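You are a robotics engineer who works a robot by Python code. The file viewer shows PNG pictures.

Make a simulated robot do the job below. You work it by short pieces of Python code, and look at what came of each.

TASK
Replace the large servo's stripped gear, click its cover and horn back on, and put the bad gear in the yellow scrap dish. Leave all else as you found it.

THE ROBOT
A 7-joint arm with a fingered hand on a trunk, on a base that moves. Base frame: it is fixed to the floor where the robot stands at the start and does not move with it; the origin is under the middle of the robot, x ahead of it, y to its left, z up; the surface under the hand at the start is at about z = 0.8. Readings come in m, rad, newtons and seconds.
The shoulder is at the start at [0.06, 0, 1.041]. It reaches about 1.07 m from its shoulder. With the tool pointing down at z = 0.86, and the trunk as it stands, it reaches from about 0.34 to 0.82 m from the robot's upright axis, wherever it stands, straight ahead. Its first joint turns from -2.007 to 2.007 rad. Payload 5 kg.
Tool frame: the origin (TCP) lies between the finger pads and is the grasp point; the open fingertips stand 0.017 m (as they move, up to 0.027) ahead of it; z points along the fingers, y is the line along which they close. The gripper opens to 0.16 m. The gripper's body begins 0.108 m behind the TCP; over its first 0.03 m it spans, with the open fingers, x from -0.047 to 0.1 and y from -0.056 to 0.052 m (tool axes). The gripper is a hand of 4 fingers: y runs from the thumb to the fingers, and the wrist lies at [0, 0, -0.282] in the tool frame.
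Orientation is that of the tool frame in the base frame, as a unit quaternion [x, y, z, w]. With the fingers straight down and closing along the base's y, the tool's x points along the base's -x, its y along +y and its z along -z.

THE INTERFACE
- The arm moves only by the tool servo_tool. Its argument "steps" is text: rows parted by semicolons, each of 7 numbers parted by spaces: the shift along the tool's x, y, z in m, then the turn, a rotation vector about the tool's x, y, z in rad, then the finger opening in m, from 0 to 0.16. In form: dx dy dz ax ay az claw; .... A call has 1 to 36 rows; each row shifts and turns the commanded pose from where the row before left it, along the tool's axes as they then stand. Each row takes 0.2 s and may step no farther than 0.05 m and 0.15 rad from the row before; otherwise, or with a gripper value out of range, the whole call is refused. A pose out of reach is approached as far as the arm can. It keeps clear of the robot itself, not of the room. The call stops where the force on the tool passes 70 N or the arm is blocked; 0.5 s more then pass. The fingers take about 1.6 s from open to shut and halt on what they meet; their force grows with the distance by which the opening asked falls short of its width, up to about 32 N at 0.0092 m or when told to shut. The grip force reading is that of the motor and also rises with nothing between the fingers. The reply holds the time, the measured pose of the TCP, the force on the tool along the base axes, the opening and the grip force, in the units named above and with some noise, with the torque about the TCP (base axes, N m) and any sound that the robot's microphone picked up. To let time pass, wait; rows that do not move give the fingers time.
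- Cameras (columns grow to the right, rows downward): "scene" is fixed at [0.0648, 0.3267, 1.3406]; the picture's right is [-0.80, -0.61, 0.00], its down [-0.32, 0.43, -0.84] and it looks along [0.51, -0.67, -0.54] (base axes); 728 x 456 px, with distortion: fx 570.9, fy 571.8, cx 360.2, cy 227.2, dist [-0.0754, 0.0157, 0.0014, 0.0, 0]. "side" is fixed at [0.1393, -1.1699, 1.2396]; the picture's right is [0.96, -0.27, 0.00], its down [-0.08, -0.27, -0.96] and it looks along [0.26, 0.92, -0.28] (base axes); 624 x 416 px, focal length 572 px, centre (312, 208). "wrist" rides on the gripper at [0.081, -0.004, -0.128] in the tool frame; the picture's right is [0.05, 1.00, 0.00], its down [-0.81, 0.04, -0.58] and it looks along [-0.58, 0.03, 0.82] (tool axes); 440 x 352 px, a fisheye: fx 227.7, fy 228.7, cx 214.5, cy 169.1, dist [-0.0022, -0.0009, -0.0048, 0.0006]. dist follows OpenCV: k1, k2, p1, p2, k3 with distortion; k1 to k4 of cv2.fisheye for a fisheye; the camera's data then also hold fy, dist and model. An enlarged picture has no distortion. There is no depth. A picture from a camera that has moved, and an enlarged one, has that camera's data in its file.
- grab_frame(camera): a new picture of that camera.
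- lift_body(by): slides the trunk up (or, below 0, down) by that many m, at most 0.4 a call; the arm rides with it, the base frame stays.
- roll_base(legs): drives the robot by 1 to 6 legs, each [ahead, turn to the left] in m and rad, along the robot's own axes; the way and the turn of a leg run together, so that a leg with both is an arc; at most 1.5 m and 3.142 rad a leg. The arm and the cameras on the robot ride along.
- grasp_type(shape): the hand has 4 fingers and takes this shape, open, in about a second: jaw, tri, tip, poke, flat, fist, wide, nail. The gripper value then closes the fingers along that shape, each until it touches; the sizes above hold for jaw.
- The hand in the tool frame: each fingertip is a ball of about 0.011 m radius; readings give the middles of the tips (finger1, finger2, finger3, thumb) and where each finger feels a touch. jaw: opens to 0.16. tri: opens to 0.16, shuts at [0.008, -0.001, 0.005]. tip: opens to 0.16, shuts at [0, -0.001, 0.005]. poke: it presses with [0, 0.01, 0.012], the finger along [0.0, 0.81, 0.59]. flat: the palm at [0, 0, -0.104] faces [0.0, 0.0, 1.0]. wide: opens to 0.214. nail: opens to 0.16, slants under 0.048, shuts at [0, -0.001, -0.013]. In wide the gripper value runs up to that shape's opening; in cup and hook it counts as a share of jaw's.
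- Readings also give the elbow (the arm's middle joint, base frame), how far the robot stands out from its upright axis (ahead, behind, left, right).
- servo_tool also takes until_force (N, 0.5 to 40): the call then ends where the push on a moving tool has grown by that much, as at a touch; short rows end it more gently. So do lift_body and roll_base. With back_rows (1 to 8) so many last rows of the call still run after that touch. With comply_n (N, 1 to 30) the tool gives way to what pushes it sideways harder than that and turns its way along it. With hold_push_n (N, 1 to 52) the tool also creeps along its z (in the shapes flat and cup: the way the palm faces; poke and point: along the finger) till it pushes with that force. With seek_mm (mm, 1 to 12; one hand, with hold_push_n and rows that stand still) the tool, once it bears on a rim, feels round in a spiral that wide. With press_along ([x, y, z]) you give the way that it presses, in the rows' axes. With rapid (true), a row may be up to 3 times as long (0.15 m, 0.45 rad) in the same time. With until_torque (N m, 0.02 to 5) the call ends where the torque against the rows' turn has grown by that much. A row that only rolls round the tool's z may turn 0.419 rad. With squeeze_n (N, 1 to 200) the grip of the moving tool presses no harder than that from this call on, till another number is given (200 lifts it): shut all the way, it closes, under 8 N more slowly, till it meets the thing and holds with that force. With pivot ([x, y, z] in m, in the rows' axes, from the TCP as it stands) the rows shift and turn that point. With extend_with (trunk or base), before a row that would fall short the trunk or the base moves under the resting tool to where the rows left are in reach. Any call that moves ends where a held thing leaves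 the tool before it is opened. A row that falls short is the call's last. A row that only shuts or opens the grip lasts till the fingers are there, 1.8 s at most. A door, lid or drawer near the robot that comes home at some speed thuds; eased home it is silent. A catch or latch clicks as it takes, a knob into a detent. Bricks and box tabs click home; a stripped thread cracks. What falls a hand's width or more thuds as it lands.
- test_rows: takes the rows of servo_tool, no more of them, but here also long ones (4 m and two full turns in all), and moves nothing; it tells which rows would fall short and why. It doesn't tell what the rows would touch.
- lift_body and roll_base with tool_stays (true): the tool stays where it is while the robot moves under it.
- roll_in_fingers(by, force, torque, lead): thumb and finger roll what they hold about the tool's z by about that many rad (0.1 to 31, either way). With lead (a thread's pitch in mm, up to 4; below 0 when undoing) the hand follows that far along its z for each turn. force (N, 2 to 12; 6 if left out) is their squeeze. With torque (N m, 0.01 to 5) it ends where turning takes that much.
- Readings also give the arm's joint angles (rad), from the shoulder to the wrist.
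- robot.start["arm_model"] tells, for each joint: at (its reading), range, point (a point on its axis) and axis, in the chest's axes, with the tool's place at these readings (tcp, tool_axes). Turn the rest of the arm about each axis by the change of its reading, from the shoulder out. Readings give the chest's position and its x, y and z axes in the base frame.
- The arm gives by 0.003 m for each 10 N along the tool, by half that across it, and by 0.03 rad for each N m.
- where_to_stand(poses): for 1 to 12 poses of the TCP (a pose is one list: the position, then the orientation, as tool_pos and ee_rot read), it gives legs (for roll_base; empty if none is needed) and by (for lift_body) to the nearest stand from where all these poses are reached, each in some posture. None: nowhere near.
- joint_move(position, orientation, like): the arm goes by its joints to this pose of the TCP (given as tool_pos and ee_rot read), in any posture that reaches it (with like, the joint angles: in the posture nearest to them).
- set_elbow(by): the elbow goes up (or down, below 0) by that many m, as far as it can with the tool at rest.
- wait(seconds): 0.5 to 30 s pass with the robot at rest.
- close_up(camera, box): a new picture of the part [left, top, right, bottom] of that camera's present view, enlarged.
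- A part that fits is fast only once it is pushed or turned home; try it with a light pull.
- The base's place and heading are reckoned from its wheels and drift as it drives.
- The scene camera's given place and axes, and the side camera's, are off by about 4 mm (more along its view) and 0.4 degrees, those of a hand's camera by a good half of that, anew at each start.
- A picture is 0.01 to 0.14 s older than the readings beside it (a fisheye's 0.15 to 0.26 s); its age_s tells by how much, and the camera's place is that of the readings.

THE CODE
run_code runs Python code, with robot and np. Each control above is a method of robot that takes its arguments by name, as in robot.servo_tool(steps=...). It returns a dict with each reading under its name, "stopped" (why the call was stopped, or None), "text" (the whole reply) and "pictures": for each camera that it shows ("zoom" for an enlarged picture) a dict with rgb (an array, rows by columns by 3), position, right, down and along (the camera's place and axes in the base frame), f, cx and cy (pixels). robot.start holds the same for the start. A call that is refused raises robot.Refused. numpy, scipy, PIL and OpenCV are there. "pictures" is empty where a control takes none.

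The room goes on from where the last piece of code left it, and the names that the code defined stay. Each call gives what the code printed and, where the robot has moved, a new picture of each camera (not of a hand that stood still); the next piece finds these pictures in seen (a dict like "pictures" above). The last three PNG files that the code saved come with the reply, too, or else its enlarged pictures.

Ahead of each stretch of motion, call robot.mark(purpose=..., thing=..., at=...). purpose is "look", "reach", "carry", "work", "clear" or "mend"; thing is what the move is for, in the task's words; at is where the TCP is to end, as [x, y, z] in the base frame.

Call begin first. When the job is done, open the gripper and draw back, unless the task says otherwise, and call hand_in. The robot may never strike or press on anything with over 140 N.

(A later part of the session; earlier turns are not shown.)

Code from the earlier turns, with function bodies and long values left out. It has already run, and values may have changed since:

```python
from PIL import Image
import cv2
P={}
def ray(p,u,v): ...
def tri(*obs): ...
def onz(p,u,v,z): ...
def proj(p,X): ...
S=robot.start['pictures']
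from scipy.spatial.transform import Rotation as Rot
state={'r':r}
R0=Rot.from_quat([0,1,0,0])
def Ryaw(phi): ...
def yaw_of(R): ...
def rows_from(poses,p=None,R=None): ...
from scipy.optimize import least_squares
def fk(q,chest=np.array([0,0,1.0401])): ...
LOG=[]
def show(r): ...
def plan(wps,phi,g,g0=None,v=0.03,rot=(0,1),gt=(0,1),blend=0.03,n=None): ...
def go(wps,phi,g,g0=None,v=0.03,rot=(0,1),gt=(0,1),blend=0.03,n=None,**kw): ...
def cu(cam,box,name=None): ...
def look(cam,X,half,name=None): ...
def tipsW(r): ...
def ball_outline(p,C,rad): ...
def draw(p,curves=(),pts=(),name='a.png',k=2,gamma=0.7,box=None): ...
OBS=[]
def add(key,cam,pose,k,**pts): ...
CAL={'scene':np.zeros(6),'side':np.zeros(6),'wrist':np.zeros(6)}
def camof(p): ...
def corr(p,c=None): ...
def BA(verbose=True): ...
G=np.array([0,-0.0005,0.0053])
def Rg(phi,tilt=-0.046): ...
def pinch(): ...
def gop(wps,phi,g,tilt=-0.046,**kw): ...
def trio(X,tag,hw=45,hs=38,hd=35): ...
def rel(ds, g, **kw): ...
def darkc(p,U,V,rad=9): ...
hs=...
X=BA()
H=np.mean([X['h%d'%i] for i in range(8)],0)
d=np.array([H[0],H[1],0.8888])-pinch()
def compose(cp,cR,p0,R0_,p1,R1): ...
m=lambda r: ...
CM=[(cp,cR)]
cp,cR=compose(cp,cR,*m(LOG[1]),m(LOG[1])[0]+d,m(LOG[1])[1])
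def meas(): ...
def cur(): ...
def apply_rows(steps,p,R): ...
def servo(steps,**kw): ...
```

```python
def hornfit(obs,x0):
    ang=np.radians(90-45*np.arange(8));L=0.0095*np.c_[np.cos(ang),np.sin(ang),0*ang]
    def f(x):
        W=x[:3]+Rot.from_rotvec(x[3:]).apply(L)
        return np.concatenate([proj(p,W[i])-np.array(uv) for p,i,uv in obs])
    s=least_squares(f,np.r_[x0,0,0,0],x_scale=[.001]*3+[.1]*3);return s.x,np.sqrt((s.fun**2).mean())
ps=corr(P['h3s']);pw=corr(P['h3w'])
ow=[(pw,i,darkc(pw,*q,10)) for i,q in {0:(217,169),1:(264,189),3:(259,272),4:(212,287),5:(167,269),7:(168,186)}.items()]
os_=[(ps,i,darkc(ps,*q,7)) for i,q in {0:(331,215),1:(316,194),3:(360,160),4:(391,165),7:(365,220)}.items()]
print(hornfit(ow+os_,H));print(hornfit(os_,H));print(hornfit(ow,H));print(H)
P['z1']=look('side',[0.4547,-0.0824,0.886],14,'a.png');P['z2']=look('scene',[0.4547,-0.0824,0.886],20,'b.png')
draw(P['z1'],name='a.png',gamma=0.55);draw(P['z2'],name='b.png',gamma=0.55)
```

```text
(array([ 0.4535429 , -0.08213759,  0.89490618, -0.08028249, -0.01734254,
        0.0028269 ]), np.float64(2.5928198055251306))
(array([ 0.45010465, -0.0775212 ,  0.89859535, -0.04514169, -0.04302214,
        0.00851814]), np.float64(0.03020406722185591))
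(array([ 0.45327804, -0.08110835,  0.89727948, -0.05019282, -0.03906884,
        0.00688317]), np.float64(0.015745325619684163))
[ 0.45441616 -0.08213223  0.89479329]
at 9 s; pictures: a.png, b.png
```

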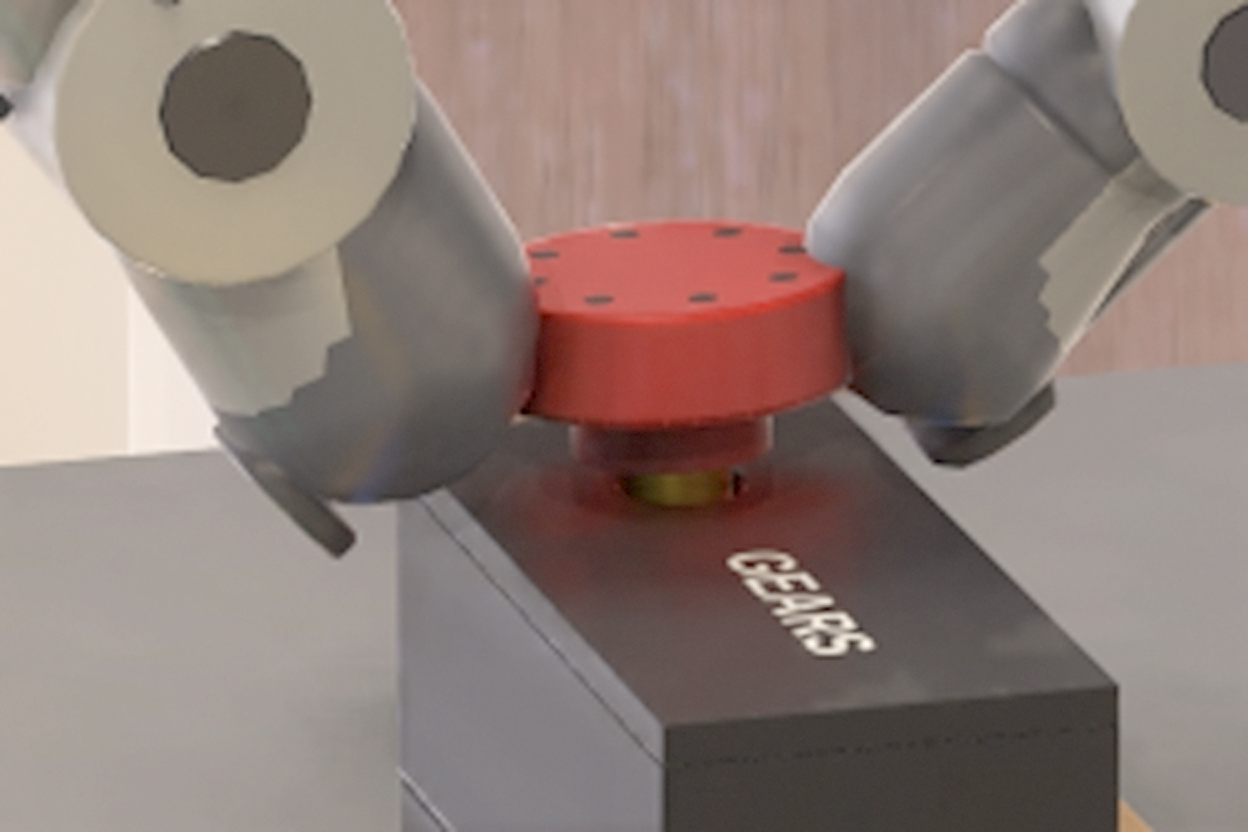

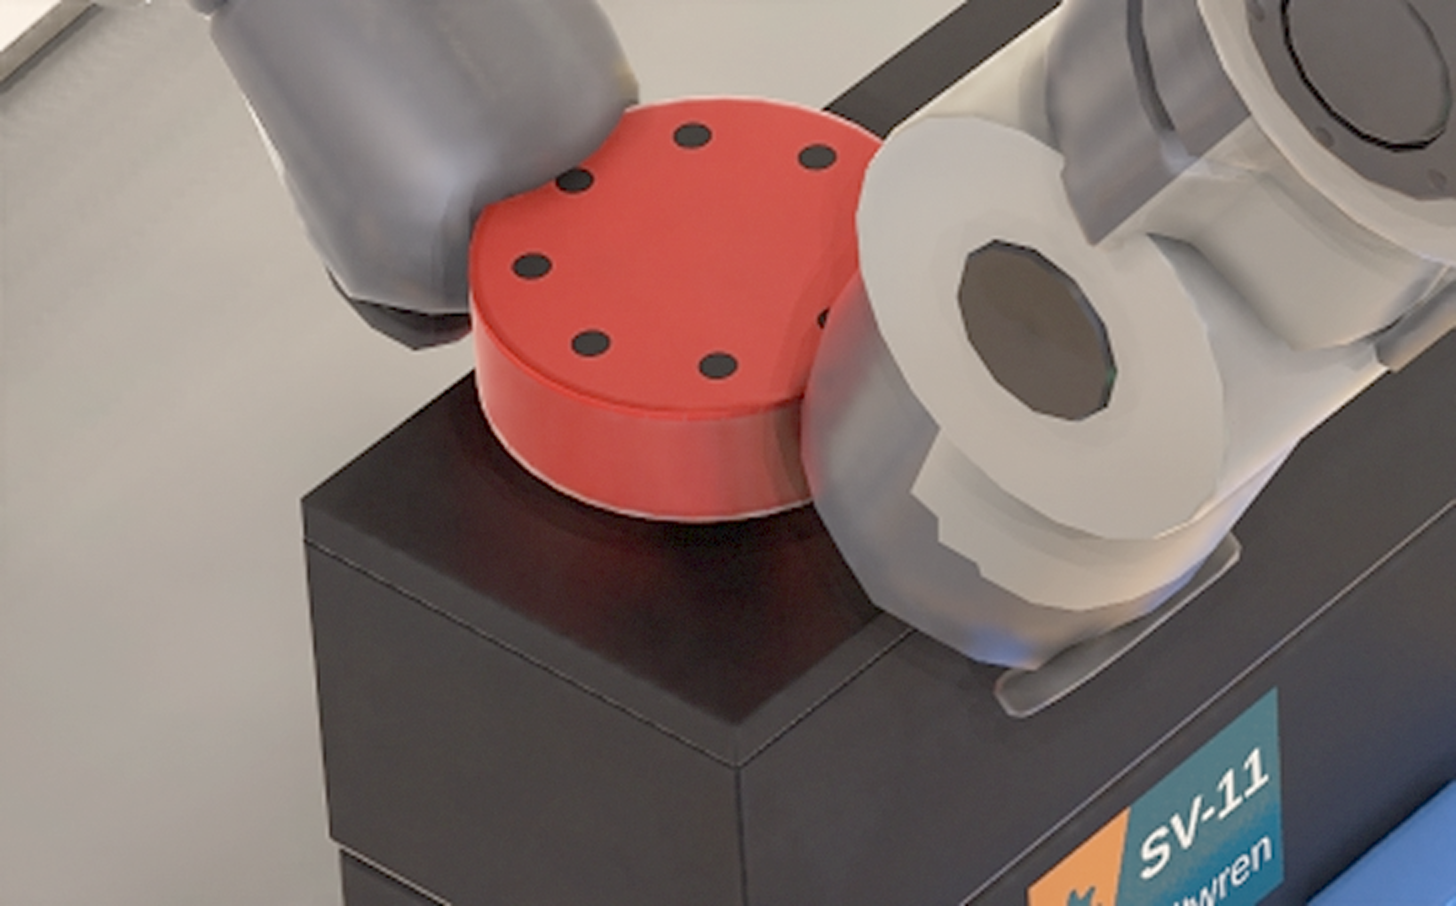

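```python
state['horn_grip']=cur()
robot.mark(purpose='work',thing='servo horn',at=list(cur()[0]+[0,0,0.02]))
rel([[0,0,0.002]]*4+[[0,0,0.003]]*4,0,until_force=25)
trio(pinch()-[0,0,0.008],'h4')
```

```text
t 10.8 stop None pos [0.4541, -0.0804, 0.9139] yaw 90.33 z-axis [ 0.0453  0.0055 -0.999 ] F [-1.1, 0.0, 0.2] M [0.04, 0.02, 0.03] gap 0.0231 gf 22.1
  tips [[0.03, 0.0938, 0.0048], [0.0002, 0.0206, 0.0045], [-0.03, 0.095, 0.0038], [0.0002, -0.0234, 0.0035]]
  > touch: [-, [0.0013, 0.0134, 0.0053], -, [0.0009, -0.0128, 0.0025]]
  > joints allow a turn about the tool's z of: [3.491, -2.443]
  > heard: pop
  meas-cmd mm [-0.7  2.1  0.7] mrad [4. 1. 0.]
  pinch [ 0.4545 -0.0825  0.9078]
at 11 s; pictures: scene, wrist, side, a.png, b.png, c.png
```

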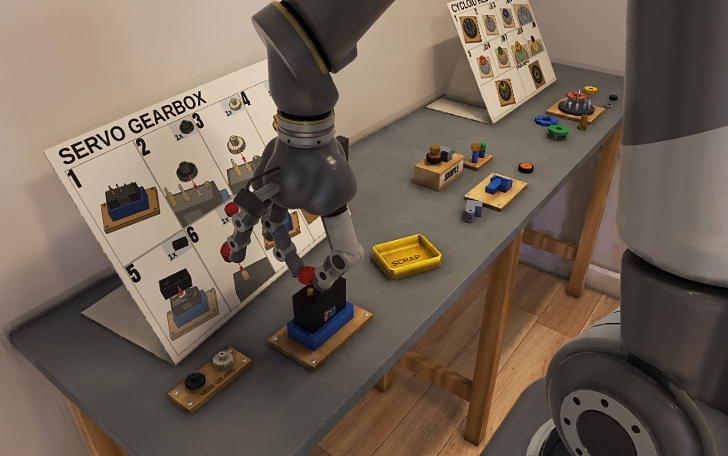

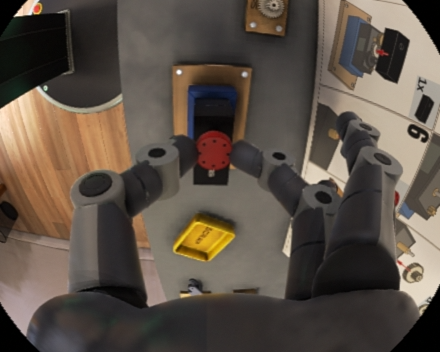

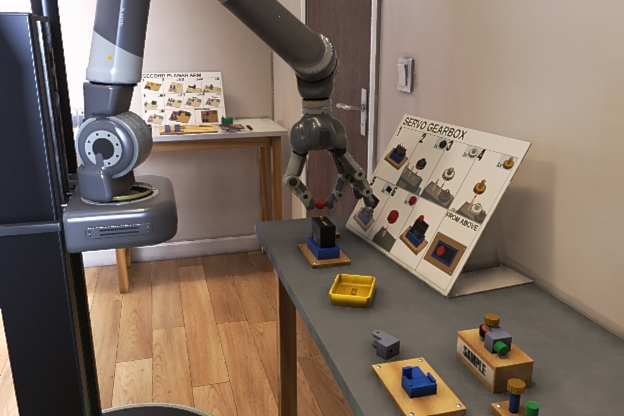

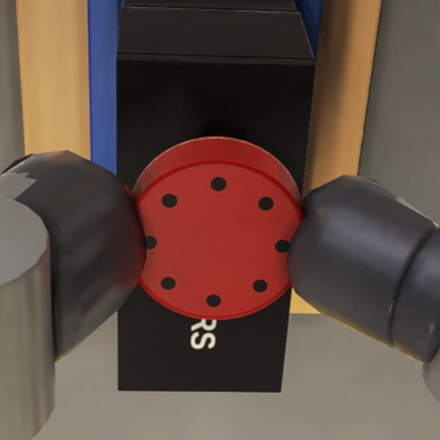

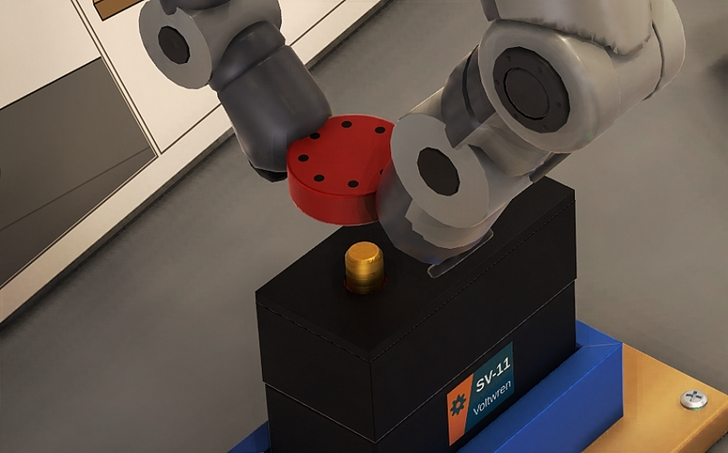

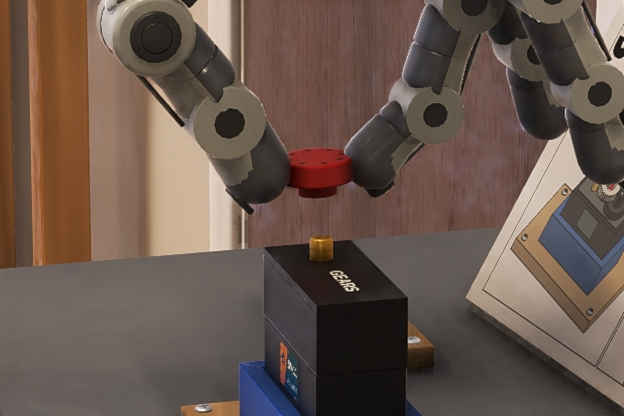

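```python
Sc=corr(S['scene']);Sd=corr(S['side']);Wr=corr(S['wrist'])
for n,uv in dict(far_left=(8,334),left2=(60,391),front1=(318,440),front2=(520,222),card_l=(175,365),card_r=(351,214),foot=(83,313)).items():print(n,onz(Sc,*uv,0.803))
print('side corner',onz(Sd,254,224,0.803))
f3=corr(P['f3']);print([onz(f3,*uv,0.821) for uv in [(140,172),(440,90),(582,222),(262,322)]])
# top view mosaic from scene start picture
xs=np.arange(0.36,0.66,0.0005);ys=np.arange(0.28,-0.40,-0.0005)
YY,XX=np.meshgrid(ys,xs[::-1]);W=np.c_[XX.ravel(),YY.ravel(),np.full(XX.size,0.803)]
q=W-Sc['position'];c=np.c_[q@Sc['right'],q@Sc['down'],q@Sc['along']]
uv=cv2.projectPoints(c.reshape(-1,1,3),np.zeros(3),np.zeros(3),np.array([[Sc['f'],0,Sc['cx']],[0,Sc['fy'],Sc['cy']],[0,0,1]]),np.array(Sc['dist']))[0].reshape(*XX.shape,2).astype(np.float32)
im=cv2.remap(Sc['rgb'],uv[...,0],uv[...,1],cv2.INTER_CUBIC)
for y in np.arange(-0.35,0.28,0.05):
    u=int((0.28-y)/0.0005);cv2.line(im,(u,0),(u,600),(0,255,0),1);cv2.putText(im,'%.2f'%y,(u+2,595),0,0.45,(255,255,255))
for x in np.arange(0.4,0.66,0.05):
    v=int((0.66-x)/0.0005);cv2.line(im,(0,v),(1360,v),(0,255,0),1);cv2.putText(im,'%.2f'%x,(2,v-2),0,0.45,(255,255,255))
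Image.fromarray(im).save('a.png')
```

```text
far_left [0.798  0.1717 0.803 ]
left2 [0.6422 0.179  0.803 ]
front1 [0.3441 0.0374 0.803 ]
front2 [ 0.3534 -0.5222  0.803 ]
card_l [0.5638 0.0629 0.803 ]
card_r [ 0.6105 -0.3642  0.803 ]
foot [0.7532 0.0816 0.803 ]
side corner [0.3512 0.1536 0.803 ]
[array([ 0.5023, -0.2831,  0.821 ]), array([ 0.4625, -0.3588,  0.821 ]), array([ 0.4039, -0.3299,  0.821 ]), array([ 0.4432, -0.2504,  0.821 ])]
at 11 s; pictures: a.png
```

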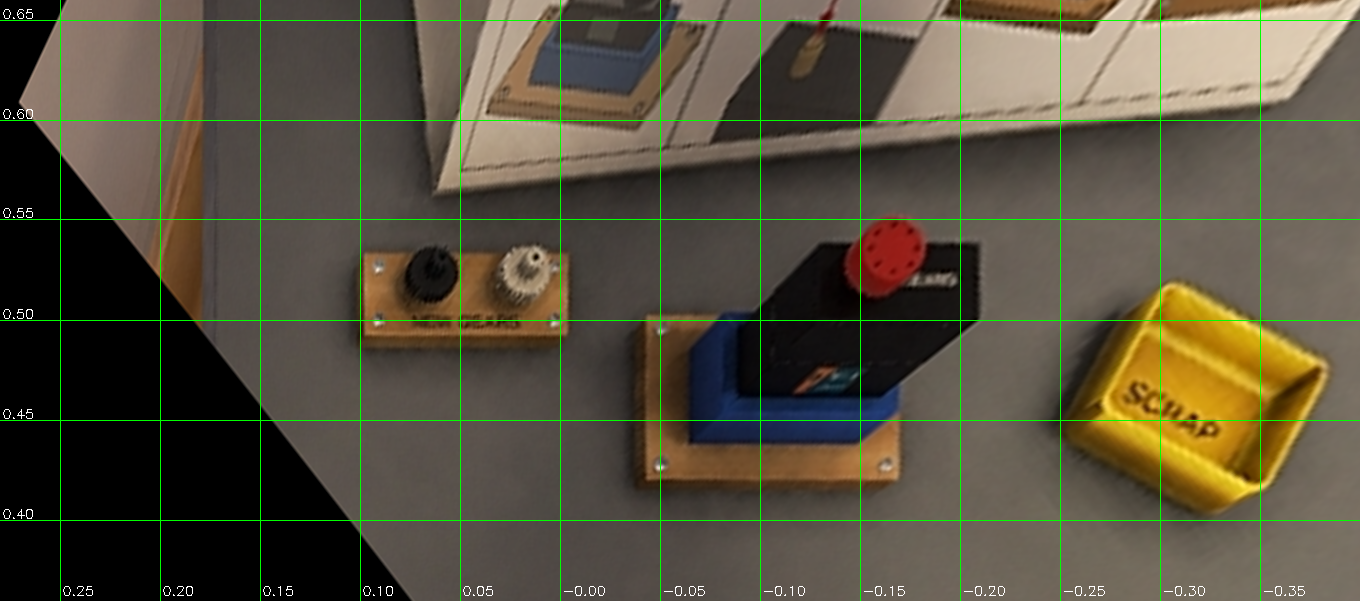

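```python
def resync(axes=(2,)):
    p,R=cur();p=p.copy();mp=meas()[0]
    for a in axes:p[a]=mp[a]
    state['cmd']=(p,R);print('  resync pinch',pinch().round(4))
HP=np.array([0.410,-0.218])
robot.mark(purpose='carry',thing='servo horn',at=[*HP,0.822])
gop([[0.4545,-0.0825,0.918],[0.415,-0.205,0.905],[*HP,0.86],[*HP,0.824]],90,0,tilt=-0.025,v=0.028)
r=rel([[0,0,-0.0015]]*10,0,until_force=2.0)
resync()
trio([*HP,0.812],'h5')
```

```text
t 13.2 stop None pos [0.4094, -0.2172, 0.8282] yaw 90.16 z-axis [ 0.0283  0.0028 -0.9996] F [-0.5, 0.4, 0.1] M [0.0, -0.03, -0.02] gap 0.0231 gf 22.1
  tips [[0.03, 0.0938, 0.0048], [0.0002, 0.0206, 0.0045], [-0.03, 0.095, 0.0038], [0.0002, -0.0234, 0.0035]]
  > touch: [-, [0.0007, 0.0134, 0.0053], -, [0.0014, -0.0133, 0.003]]
  > joints allow a turn about the tool's z of: [5.934, -2.967]
  meas-cmd mm [-1.   0.8 -1.1] mrad [ 3. -3. -3.]
  pinch [ 0.41  -0.218  0.824]
t 15.6 stop stopped in row 10: the force on the tool changed by as much as was asked; the commanded pose now lies on the row's line, as far along as the tool got pos [0.4087, -0.2178, 0.8193] yaw 90.16 z-axis [ 0.0283  0.0028 -0.9996] F [0.4, -1.0, 0.7] M [-0.01, 0.01, -0.02] gap 0.0231 gf 22.0
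  tips [[0.03, 0.0938, 0.0048], [0.0002, 0.0206, 0.0045], [-0.03, 0.095, 0.0038], [0.0002, -0.0234, 0.0035]]
  > touch: [-, [0.0006, 0.0138, 0.0046], -, [0.001, -0.0137, 0.0036]]
  > joints allow a turn about the tool's z of: [5.934, -2.967]
  > stopped in row 10: the force on the tool changed by as much as was asked; the commanded pose now lies on the row's line, as far along as the tool got
  !! command pose needs resync
  meas-cmd mm [-1.6  0.2  5. ] mrad [ 3. -3. -3.]
  pinch [ 0.41  -0.218  0.809]
  resync pinch [ 0.41  -0.218  0.814]
at 16 s; pictures: scene, wrist, side, a.png, b.png, c.png
```

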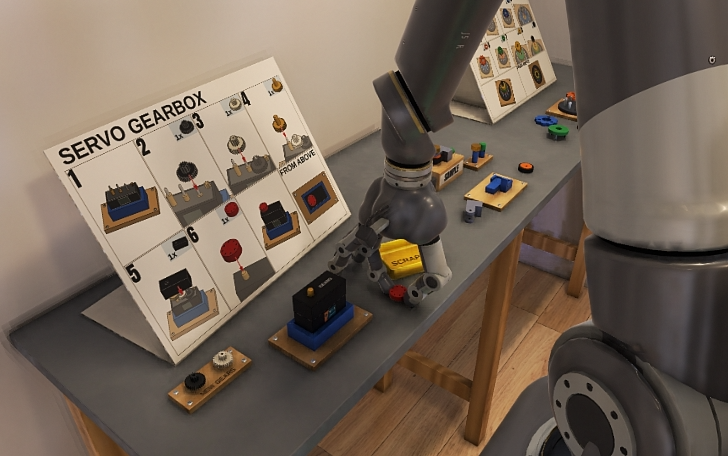

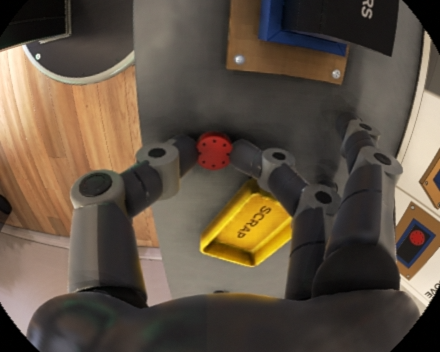

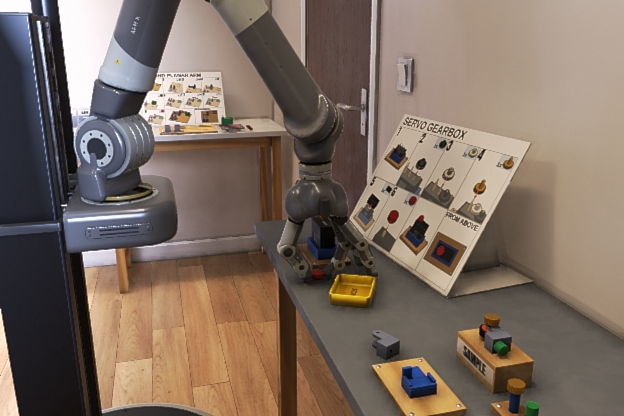

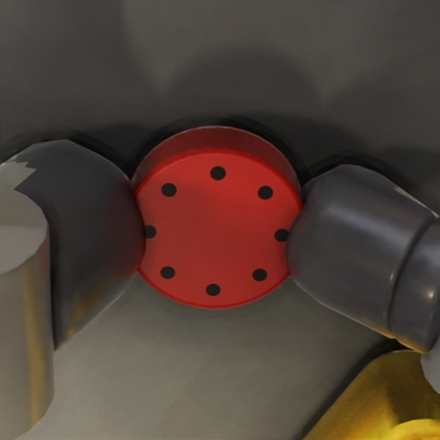

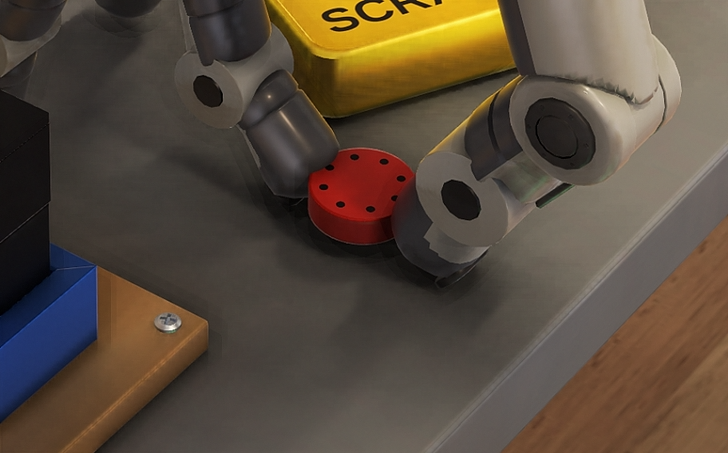

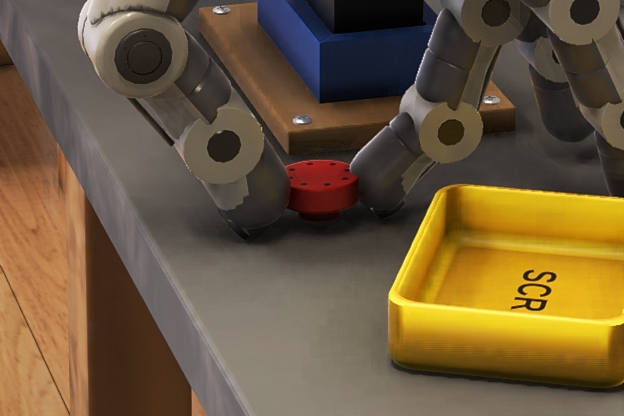

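```python
state['horn_place']=cur()
robot.mark(purpose='clear',thing='servo horn',at=[0.42,-0.2,0.92])
rel([[0,0,0],[0,0,0],[0,0,0.0005],[0,0,0.0005]],[0.024,0.028,0.032,0.038])
gop([[*HP,0.875],[0.44,-0.14,0.925]],90,0.06,g0=0.038,gt=(0.3,1),v=0.03)
robot.mark(purpose='reach',thing='servo cover',at=[0.4545,-0.0995,0.872])
r=robot.grasp_type(shape='jaw');state['r']=r;show(r)
P['ht']=look('scene',[*HP,0.812],25,'a.png');P['htd']=look('side',[*HP,0.812],20,'b.png')
```

```text
t 17.3 stop None pos [0.4096, -0.2185, 0.8199] yaw 90.16 z-axis [ 0.0283  0.0028 -0.9996] F [-0.1, -0.2, 1.7] M [0.01, 0.05, -0.01] gap 0.0411 gf 0.0
  tips [[0.0295, 0.1244, -0.0146], [-0.0003, 0.029, 0.0061], [-0.0301, 0.1246, -0.0143], [-0.0007, -0.0343, 0.003]]
  > touch: [-, -, -, [-0.0009, -0.0384, 0.0186]]
  > joints allow a turn about the tool's z of: [5.934, -2.967]
  meas-cmd mm [-0.7 -0.5 -0.4] mrad [ 3. -3. -3.]
  pinch [ 0.41  -0.218  0.815]
t 19.2 stop None pos [0.4417, -0.1388, 0.9307] yaw 90.16 z-axis [ 4.240e-02 -1.000e-04 -9.991e-01] F [-0.2, -0.5, -0.2] M [0.02, -0.03, 0.01] gap 0.0593 gf 0.0
  tips [[0.03, 0.1223, -0.0133], [-0.0002, 0.0411, 0.0062], [-0.0299, 0.1212, -0.0109], [0.0003, -0.0415, 0.0038]]
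  > joints allow a turn about the tool's z of: [3.665, -2.269]
  meas-cmd mm [1.4 1.2 0.4] mrad [ 0.  4. -3.]
  pinch [ 0.44  -0.14   0.925]
t 20.1 stop None pos [0.4417, -0.1389, 0.9304] yaw 90.16 z-axis [ 0.0382  0.0014 -0.9993] F [-0.4, 0.8, 0.7] M [-0.01, -0.01, -0.02] gap 0.1599 gf 0.1
  tips [[0.0304, 0.0902, 0.0071], [-0.0002, 0.088, 0.0077], [-0.0297, 0.09, 0.0071], [-0.0001, -0.0895, 0.0048]]
at 20 s; pictures: scene, wrist, side, a.png, b.png
```

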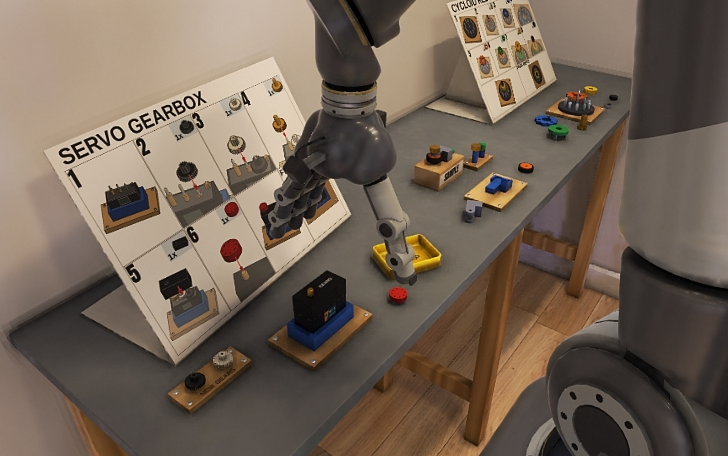

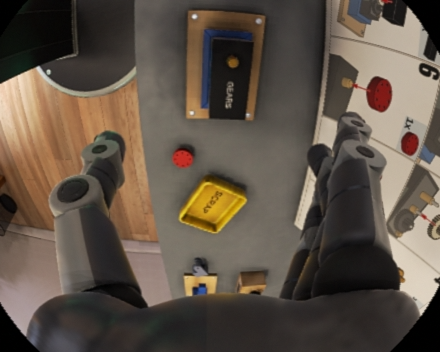

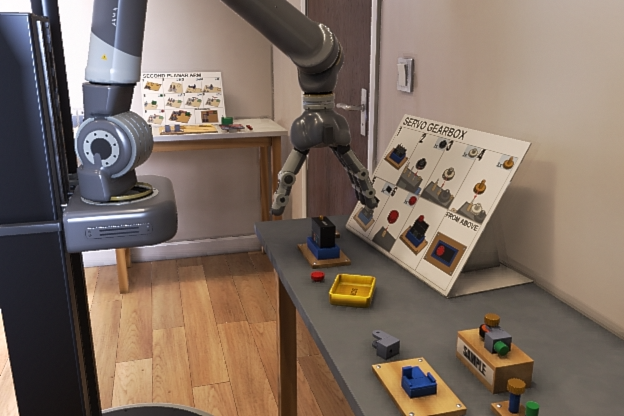

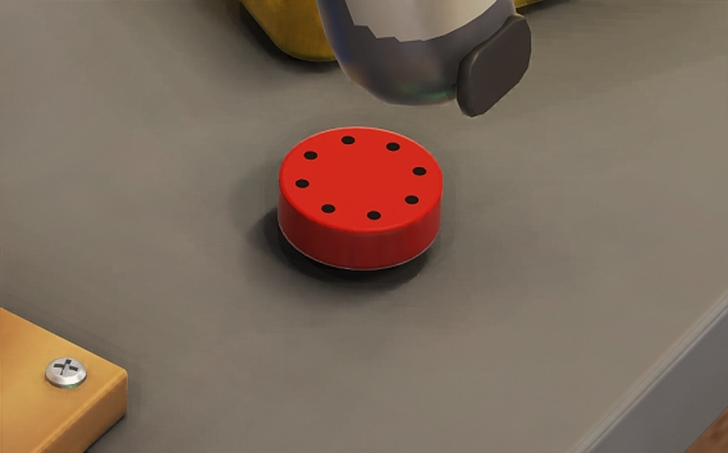

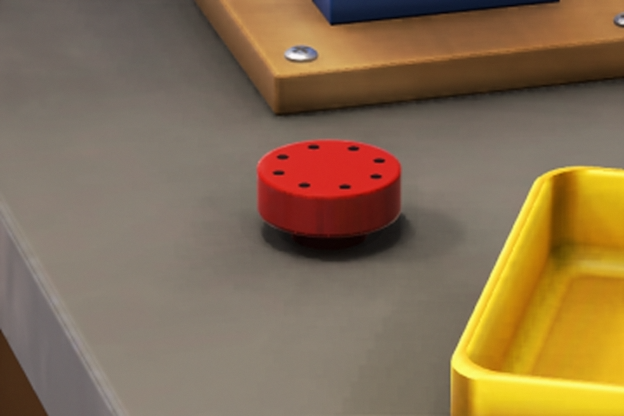

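```python
# nominal mount from readings
def Mof(p):
    M=np.array([p['right'],p['down'],p['along']]).T;U,_,Vt=np.linalg.svd(M);return U@Vt
ms=[]
for key,r_ in (('w2',LOG[0]),('h1w',LOG[1]),('h2w',LOG[2]),('h3w',LOG[3]),('h4w',LOG[4]),('h5w',LOG[6])):
    p_,R_=m(r_);ms.append((R_.inv().apply(P[key]['position']-p_),R_.inv()*Rot.from_matrix(Mof(P[key]))));print(ms[-1][0].round(4),ms[-1][1].as_rotvec().round(4))
MP=np.mean([a for a,b in ms],0);MR=Rot.concatenate([b for a,b in ms]).mean()
def oncmd(p,pose=None):
    tp,tR=pose if pose is not None else p['tool']
    p['position']=tp+tR.apply(MP);p['right'],p['down'],p['along']=(tR*MR).as_matrix().T;p['tool']=(tp,tR);return p
for k in('w0_servo','w0_rack'):oncmd(P[k],(np.array([0.505,-0.205,1.025]),R0))
for k in('w2','w2b','w2c'):oncmd(P[k],CM[0])
oncmd(P['h1w'],CM[1]);oncmd(P['h2w'],CM[2])
for k in('h3w','h4w','h5w'):oncmd(P[k])
_cu=cu
def cu(cam,box,name=None):
    p=_cu(cam,box,name)
    return oncmd(p) if cam=='wrist' else p
P['w3']=look('wrist',[0.4545,-0.0995,0.83],62);P['w3h']=look('wrist',[*HP,0.81],36)
draw(P['w3'],name='a.png',gamma=0.7);draw(P['w3h'],name='b.png',gamma=0.7)
P['sd4']=look('side',[0.4545,-0.13,0.83],35);draw(P['sd4'],name='c.png',gamma=0.7)
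```

```text
[ 0.0822 -0.0037 -0.129 ] [-0.4895 -0.4683  1.4683]
[ 0.0792 -0.0042 -0.128 ] [-0.4932 -0.4642  1.472 ]
[ 0.0798 -0.0038 -0.1283] [-0.4919 -0.4669  1.4651]
[ 0.0799 -0.0045 -0.1279] [-0.4912 -0.468   1.4655]
[ 0.0807 -0.0045 -0.1267] [-0.4923 -0.4677  1.4664]
[ 0.0812 -0.0031 -0.1276] [-0.4922 -0.4687  1.4654]
at 20 s; pictures: a.png, b.png, c.png
```

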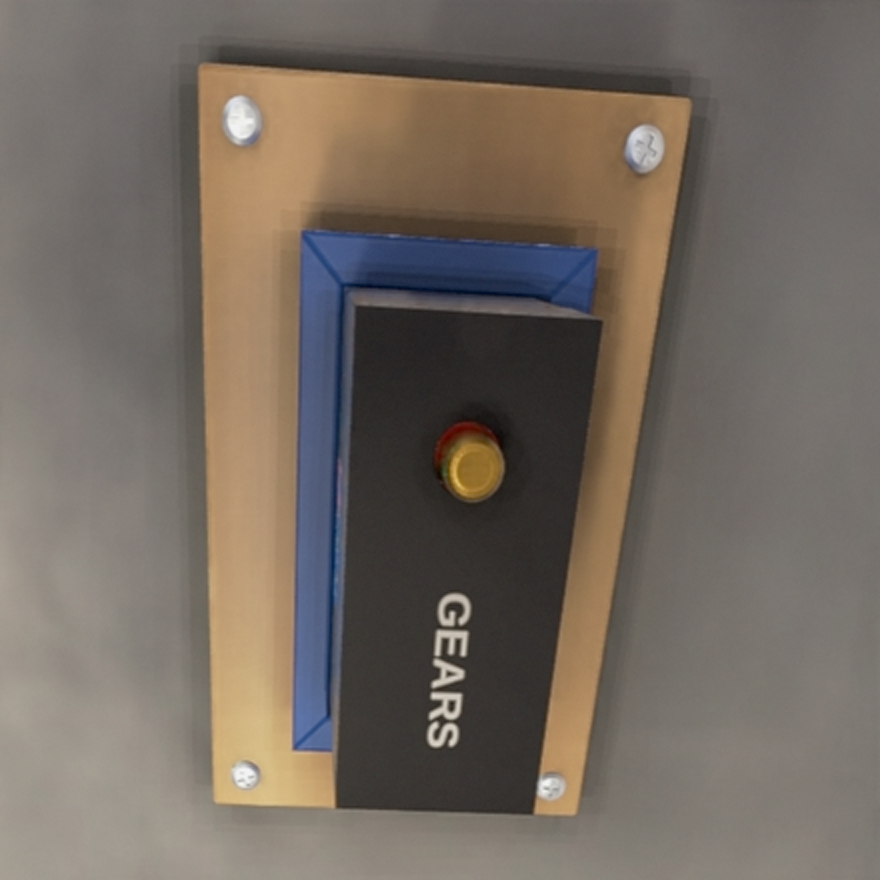

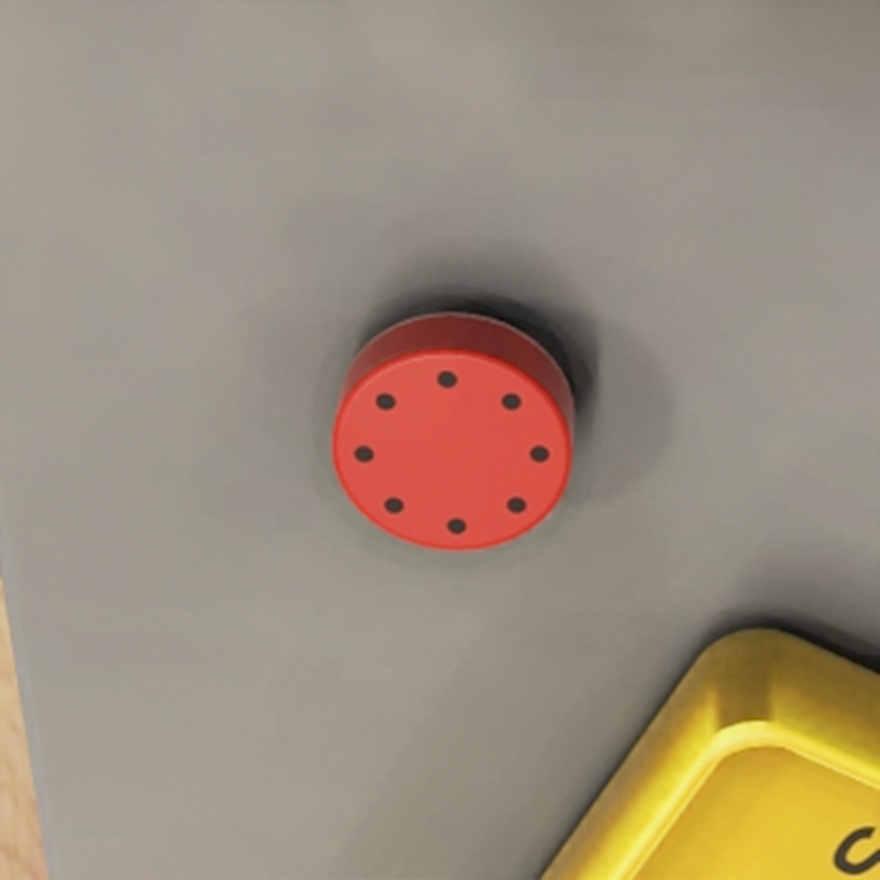

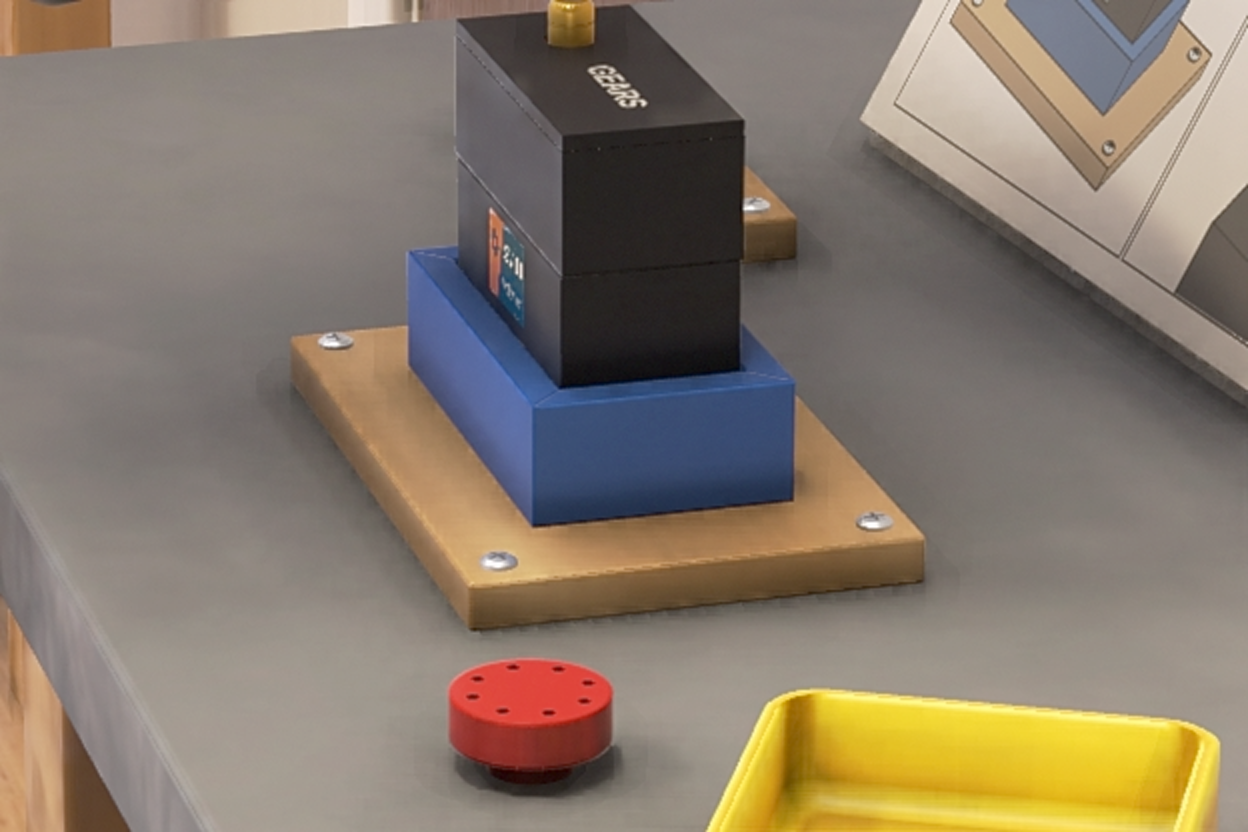

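```python
def half(q):return ((q[0]+.5)/2-.5,(q[1]+.5)/2-.5)
add('w3','wrist',3,2,Smp=(242,120),Spp=(645,149),Smm=(245,775),Spm=(551,786),Cmp=(356,306),Cpp=(602,320),Cmm=(337,808),Cpm=(534,813),Bmp=(302,231),Bpp=(597,250),Bmm=(293,749))
add('w3h','wrist',3,1,**{'t%d'%i:darkc(P['w3h'],*half(q),8) for i,q in enumerate([(447,379),(511,401),(539,453),(516,505),(456,526),(393,505),(364,454),(385,401)])})
add('ht','scene',None,1,**{'t%d'%i:darkc(P['ht'],*q,10) for i,q in enumerate([(328,208),(302,184),(310,155),(348,140),(393,146),(419,171),(411,200),(374,215)])})
add('htd','side',None,1,**{'t%d'%i:darkc(P['htd'],*q,7) for i,q in {7:(282,157),6:(278,173),5:(304,185),4:(344,186),3:(376,176),2:(379,160),1:(353,148),0:(313,147)}.items()})
add('sd4','side',None,2,Bmp=(409,251),Bmm=(534,407),Smm=(498,559),Spm=(875,519),Smp=(336,339))
add('w0_servo','wrist',0,2,Bmp=(588,416),Bmm=(216,391))
add('w2b','wrist',1,2,Bmp=(307,56),Bpp=(562,71),Bmm=(310,450))
add('sc3','scene',None,2,Bmm=(1169,670),Bpp=(497,862))
OBS=[o for o in OBS if not(o[3]=='Cpp' and o[0] in('sd1','w0_servo'))]
def BA(verbose=True):
    names=sorted({o[3] for o in OBS});poses=sorted({o[2] for o in OBS if o[2] is not None})
    X0=np.array([tri(*[(P[o[0]],o[4],o[5]) for o in OBS if o[3]==n])[0] for n in names])
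    sidx=[i for i,n in enumerate(names) if n[0] in 'SR']
    def unpack(x):
        cal={'scene':x[:6],'side':x[6:12],'wrist':x[12:18]};pe=x[18:18+6*len(poses)].reshape(-1,6);X=x[18+6*len(poses):].reshape(-1,3)
        return cal,pe,X
    def f(x):
        cal,pe,X=unpack(x);res=[];cache={}
        for key,cam,pose,n,u,v in OBS:
            if key not in cache:cache[key]=corr(P[key],cal[cam]+(pe[poses.index(pose)] if pose is not None else 0))
            res+=list((proj(cache[key],X[names.index(n)])-[u,v])/0.6)
        sg=np.r_[[.003,.003,.005],[.005]*3]
        return np.r_[res,cal['scene']/sg,cal['side']/sg,cal['wrist']/(sg*0.6),(pe/np.r_[[.0004]*3,[.002]*3]).ravel(),(X[sidx,2]-0.8095)/0.001]
    s=least_squares(f,np.r_[np.zeros(18+6*len(poses)),X0.ravel()],x_scale=0.001,loss='soft_l1',f_scale=2.5,max_nfev=25)
    cal,pe,X=unpack(s.x);CAL.update(cal)
    res=s.fun[:2*len(OBS)].reshape(-1,2)*0.6
    print('rms px',np.sqrt((res**2).mean()))
    for o,e in zip(OBS,res):
        if np.abs(e).max()>1.5:print('big',o[0],o[3],e.round(1))
    for k in cal:print(k,(cal[k]*1000).round(1))
    print('pose err',(pe*1000).round(1))
    return dict(zip(names,X))
X=BA()
for n in X:
    if n[0] not in 'ht':print(n,X[n].round(4))
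H=np.mean([X['h%d'%i] for i in range(8)],0);HT=np.mean([X['t%d'%i] for i in range(8)],0);print('horn',H,HT,np.mean([np.linalg.norm(X['h%d'%i]-H) for i in range(8)]))
```

```text
rms px 0.26532148501694414
scene [ 0.9  4.   0.9 -4.6  0.1  1.6]
side [-1.9  2.  -4.3 -3.2 -1.6  0.7]
wrist [ 0.6 -0.5 -3.8 -2.1 -1.5 -2.3]
pose err [[-0.   0.  -0.  -0.4 -0.1  0.1]
 [ 0.1 -0.1 -0.1 -1.6  0.7 -1.8]
 [-0.2  0.9 -0.9 -1.2 -1.8 -0.9]
 [ 0.1 -0.7  1.   2.4  0.7  1.6]]
Bmm [ 0.4313 -0.1409  0.8308]
Bmp [ 0.4314 -0.0583  0.8304]
Bn [0.5051 0.0732 0.8289]
Bpp [ 0.4778 -0.0585  0.8304]
Cmm [ 0.4385 -0.1337  0.876 ]
Cmp [ 0.4384 -0.0656  0.8756]
Cpm [ 0.4705 -0.1338  0.8758]
Cpp [ 0.4704 -0.0656  0.8761]
Rmm [0.4919 0.0076 0.8095]
Rmp [0.492  0.0942 0.8091]
Rpm [0.5182 0.0077 0.8092]
Rpp [0.5182 0.0941 0.8091]
Smm [ 0.4213 -0.1551  0.8098]
Smp [ 0.4214 -0.0443  0.8094]
Spm [ 0.4874 -0.1551  0.8098]
Spp [ 0.4879 -0.0445  0.8093]
Wn [0.505  0.0289 0.829 ]
horn [ 0.4545143  -0.0823819   0.89179209] [ 0.40911163 -0.21742551  0.8131732 ] 0.009498339307159091
at 20 s; pictures: none, as the robot has not moved
```

```python
CC=np.array([0.4545,-0.0997])
gop([[*CC,0.905],[*CC,0.8685]],90,0.042,g0=0.16,gt=(0,0.65),tilt=-0.035,v=0.016)
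trio([*CC,0.868],'c1',hw=80,hs=45)
p=corr(P['c1w']);print([ (proj(p,X[n])).round(1) for n in('Cmm','Cpm','Cmp','Cpp')])
```

```text
t 22.0 stop None pos [0.4564, -0.0988, 0.873] yaw 90.00 z-axis [ 0.0353  0.0014 -0.9994] F [0.4, 0.0, 0.7] M [-0.02, 0.01, 0.03] gap 0.0591 gf 0.1
  tips [[0.0301, 0.0328, 0.0054], [-0.0002, 0.0352, 0.006], [-0.0292, 0.0341, 0.0071], [-0.0003, -0.0478, 0.0035]]
  > joints allow a turn about the tool's z of: [3.665, -2.618]
  meas-cmd mm [ 1.6  0.9 -0.8] mrad [ 1. -0.  0.]
  pinch [ 0.4545 -0.0997  0.8685]
[array([163.7, 331.3]), array([267.7, 332.9]), array([160.8, 115.2]), array([295.4, 121.1])]
at 23 s; pictures: scene, wrist, side, a.png, b.png, c.png
```

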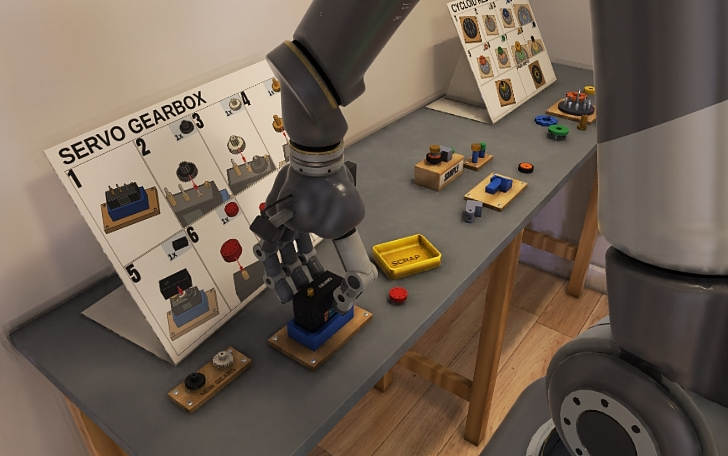

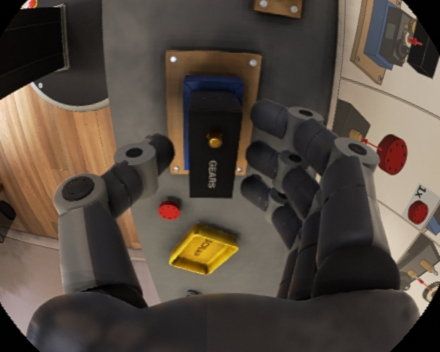

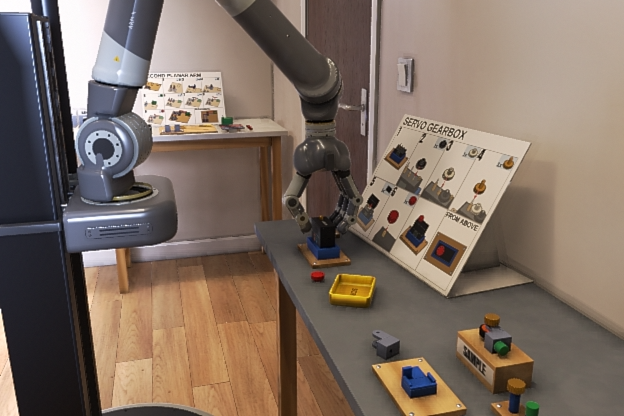

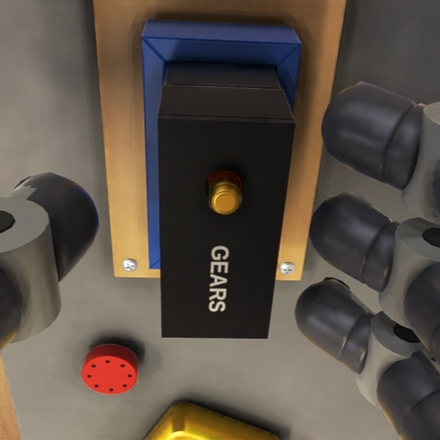

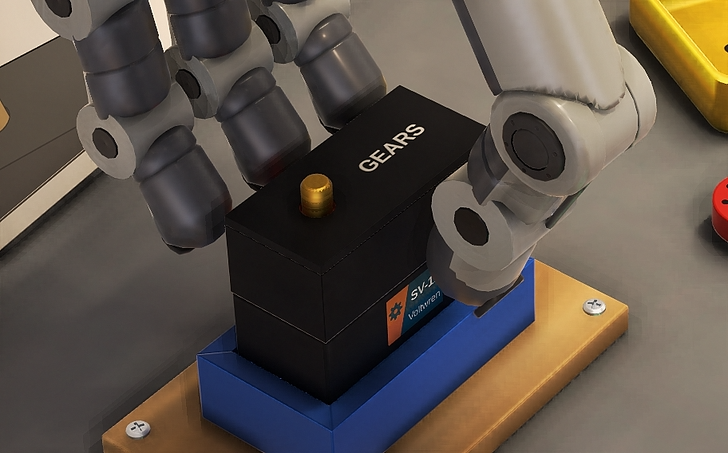

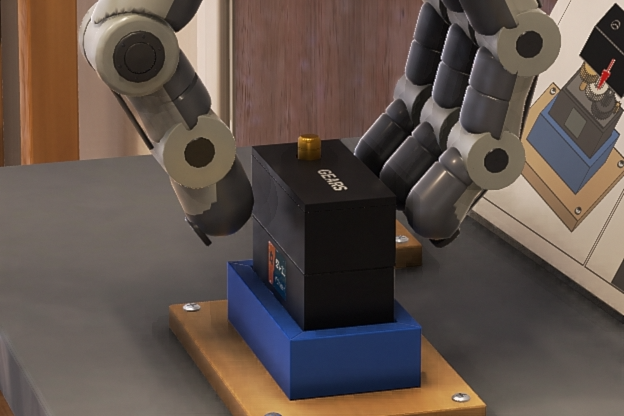

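```python
rel([[0,-0.0006,0],[0,0,0],[0,0,0],[0,0,0]],[0.036,0,0,0],squeeze_n=22)
state['cover_grip']=cur()
trio([*CC,0.868],'c2',hw=80,hs=45)
```

```text
t 24.6 stop None pos [0.4558, -0.1001, 0.8738] yaw 90.00 z-axis [ 0.0368  0.     -0.9993] F [0.8, 0.0, 1.1] M [0.0, 0.0, 0.04] gap 0.0292 gf 21.6
  tips [[0.0293, 0.0231, 0.0058], [-0.0009, 0.0233, 0.007], [-0.03, 0.0234, 0.0052], [0.0003, -0.0275, 0.0029]]
  > mean force: [0.53, -0.22, -0.05]
  > touch: [[0.0296, 0.0154, 0.006], [0.0, 0.0158, 0.0056], [-0.0307, 0.0146, 0.0055], [0.0003, -0.0162, 0.0039]]
  > joints allow a turn about the tool's z of: [3.665, -2.618]
  meas-cmd mm [ 1.   0.2 -0. ] mrad [ 0. -2.  0.]
  pinch [ 0.4545 -0.1003  0.8685]
at 25 s; pictures: scene, wrist, side, a.png, b.png, c.png
```

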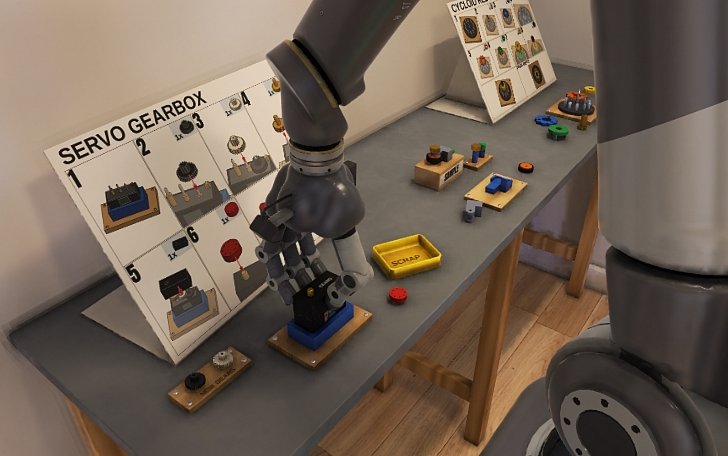

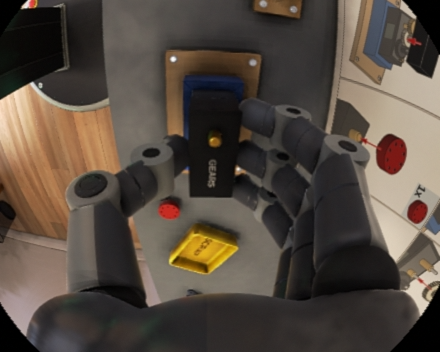

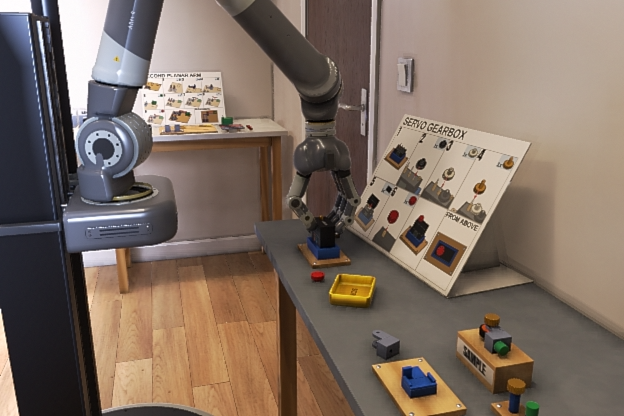

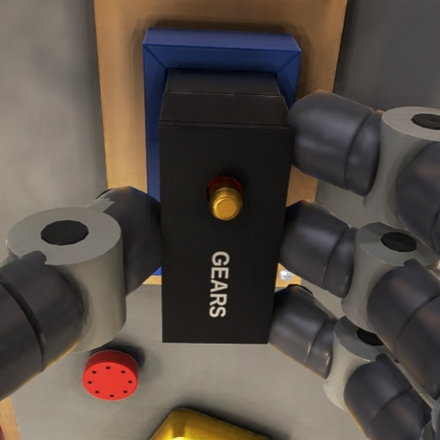

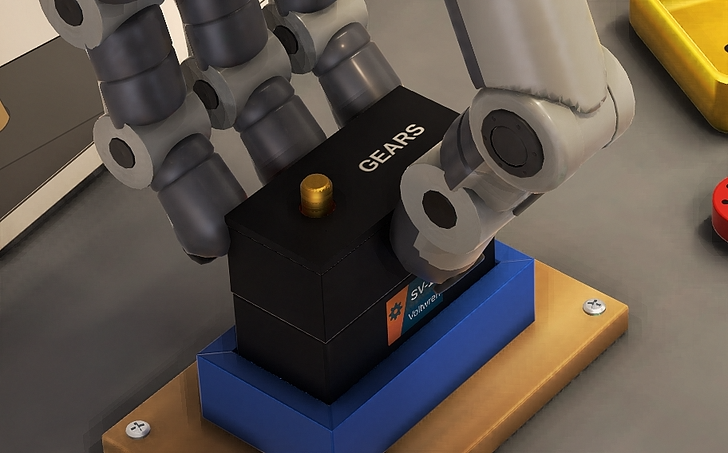

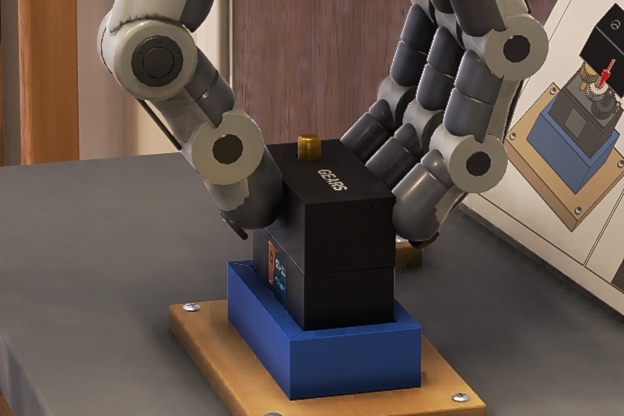

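```python
robot.mark(purpose='work',thing='servo cover',at=list(cur()[0]+[0,0,0.045]))
rel([[0,0,0.002]]*4+[[0,0,0.003]]*4,0,until_force=28)
trio([*CC,0.868],'c3',hw=80,hs=38,hd=28)
```

```text
t 26.8 stop None pos [0.4557, -0.099, 0.8939] yaw 90.00 z-axis [ 0.0353  0.0014 -0.9994] F [0.2, 0.5, 0.4] M [0.0, 0.01, 0.02] gap 0.029 gf 21.9
  tips [[0.0293, 0.0231, 0.0058], [-0.0009, 0.0233, 0.007], [-0.03, 0.0234, 0.0052], [0.0003, -0.0275, 0.0029]]
  > touch: [[0.0308, 0.0157, 0.0063], [-0.0003, 0.0151, 0.0059], [-0.0299, 0.0153, 0.006], [0.0004, -0.0171, 0.0041]]
  > joints allow a turn about the tool's z of: [3.491, -2.618]
  > heard: pop
  meas-cmd mm [0.9 1.3 0.1] mrad [ 1. -0.  0.]
  pinch [ 0.4545 -0.1003  0.8885]
at 27 s; pictures: scene, wrist, side, a.png, b.png, c.png
```

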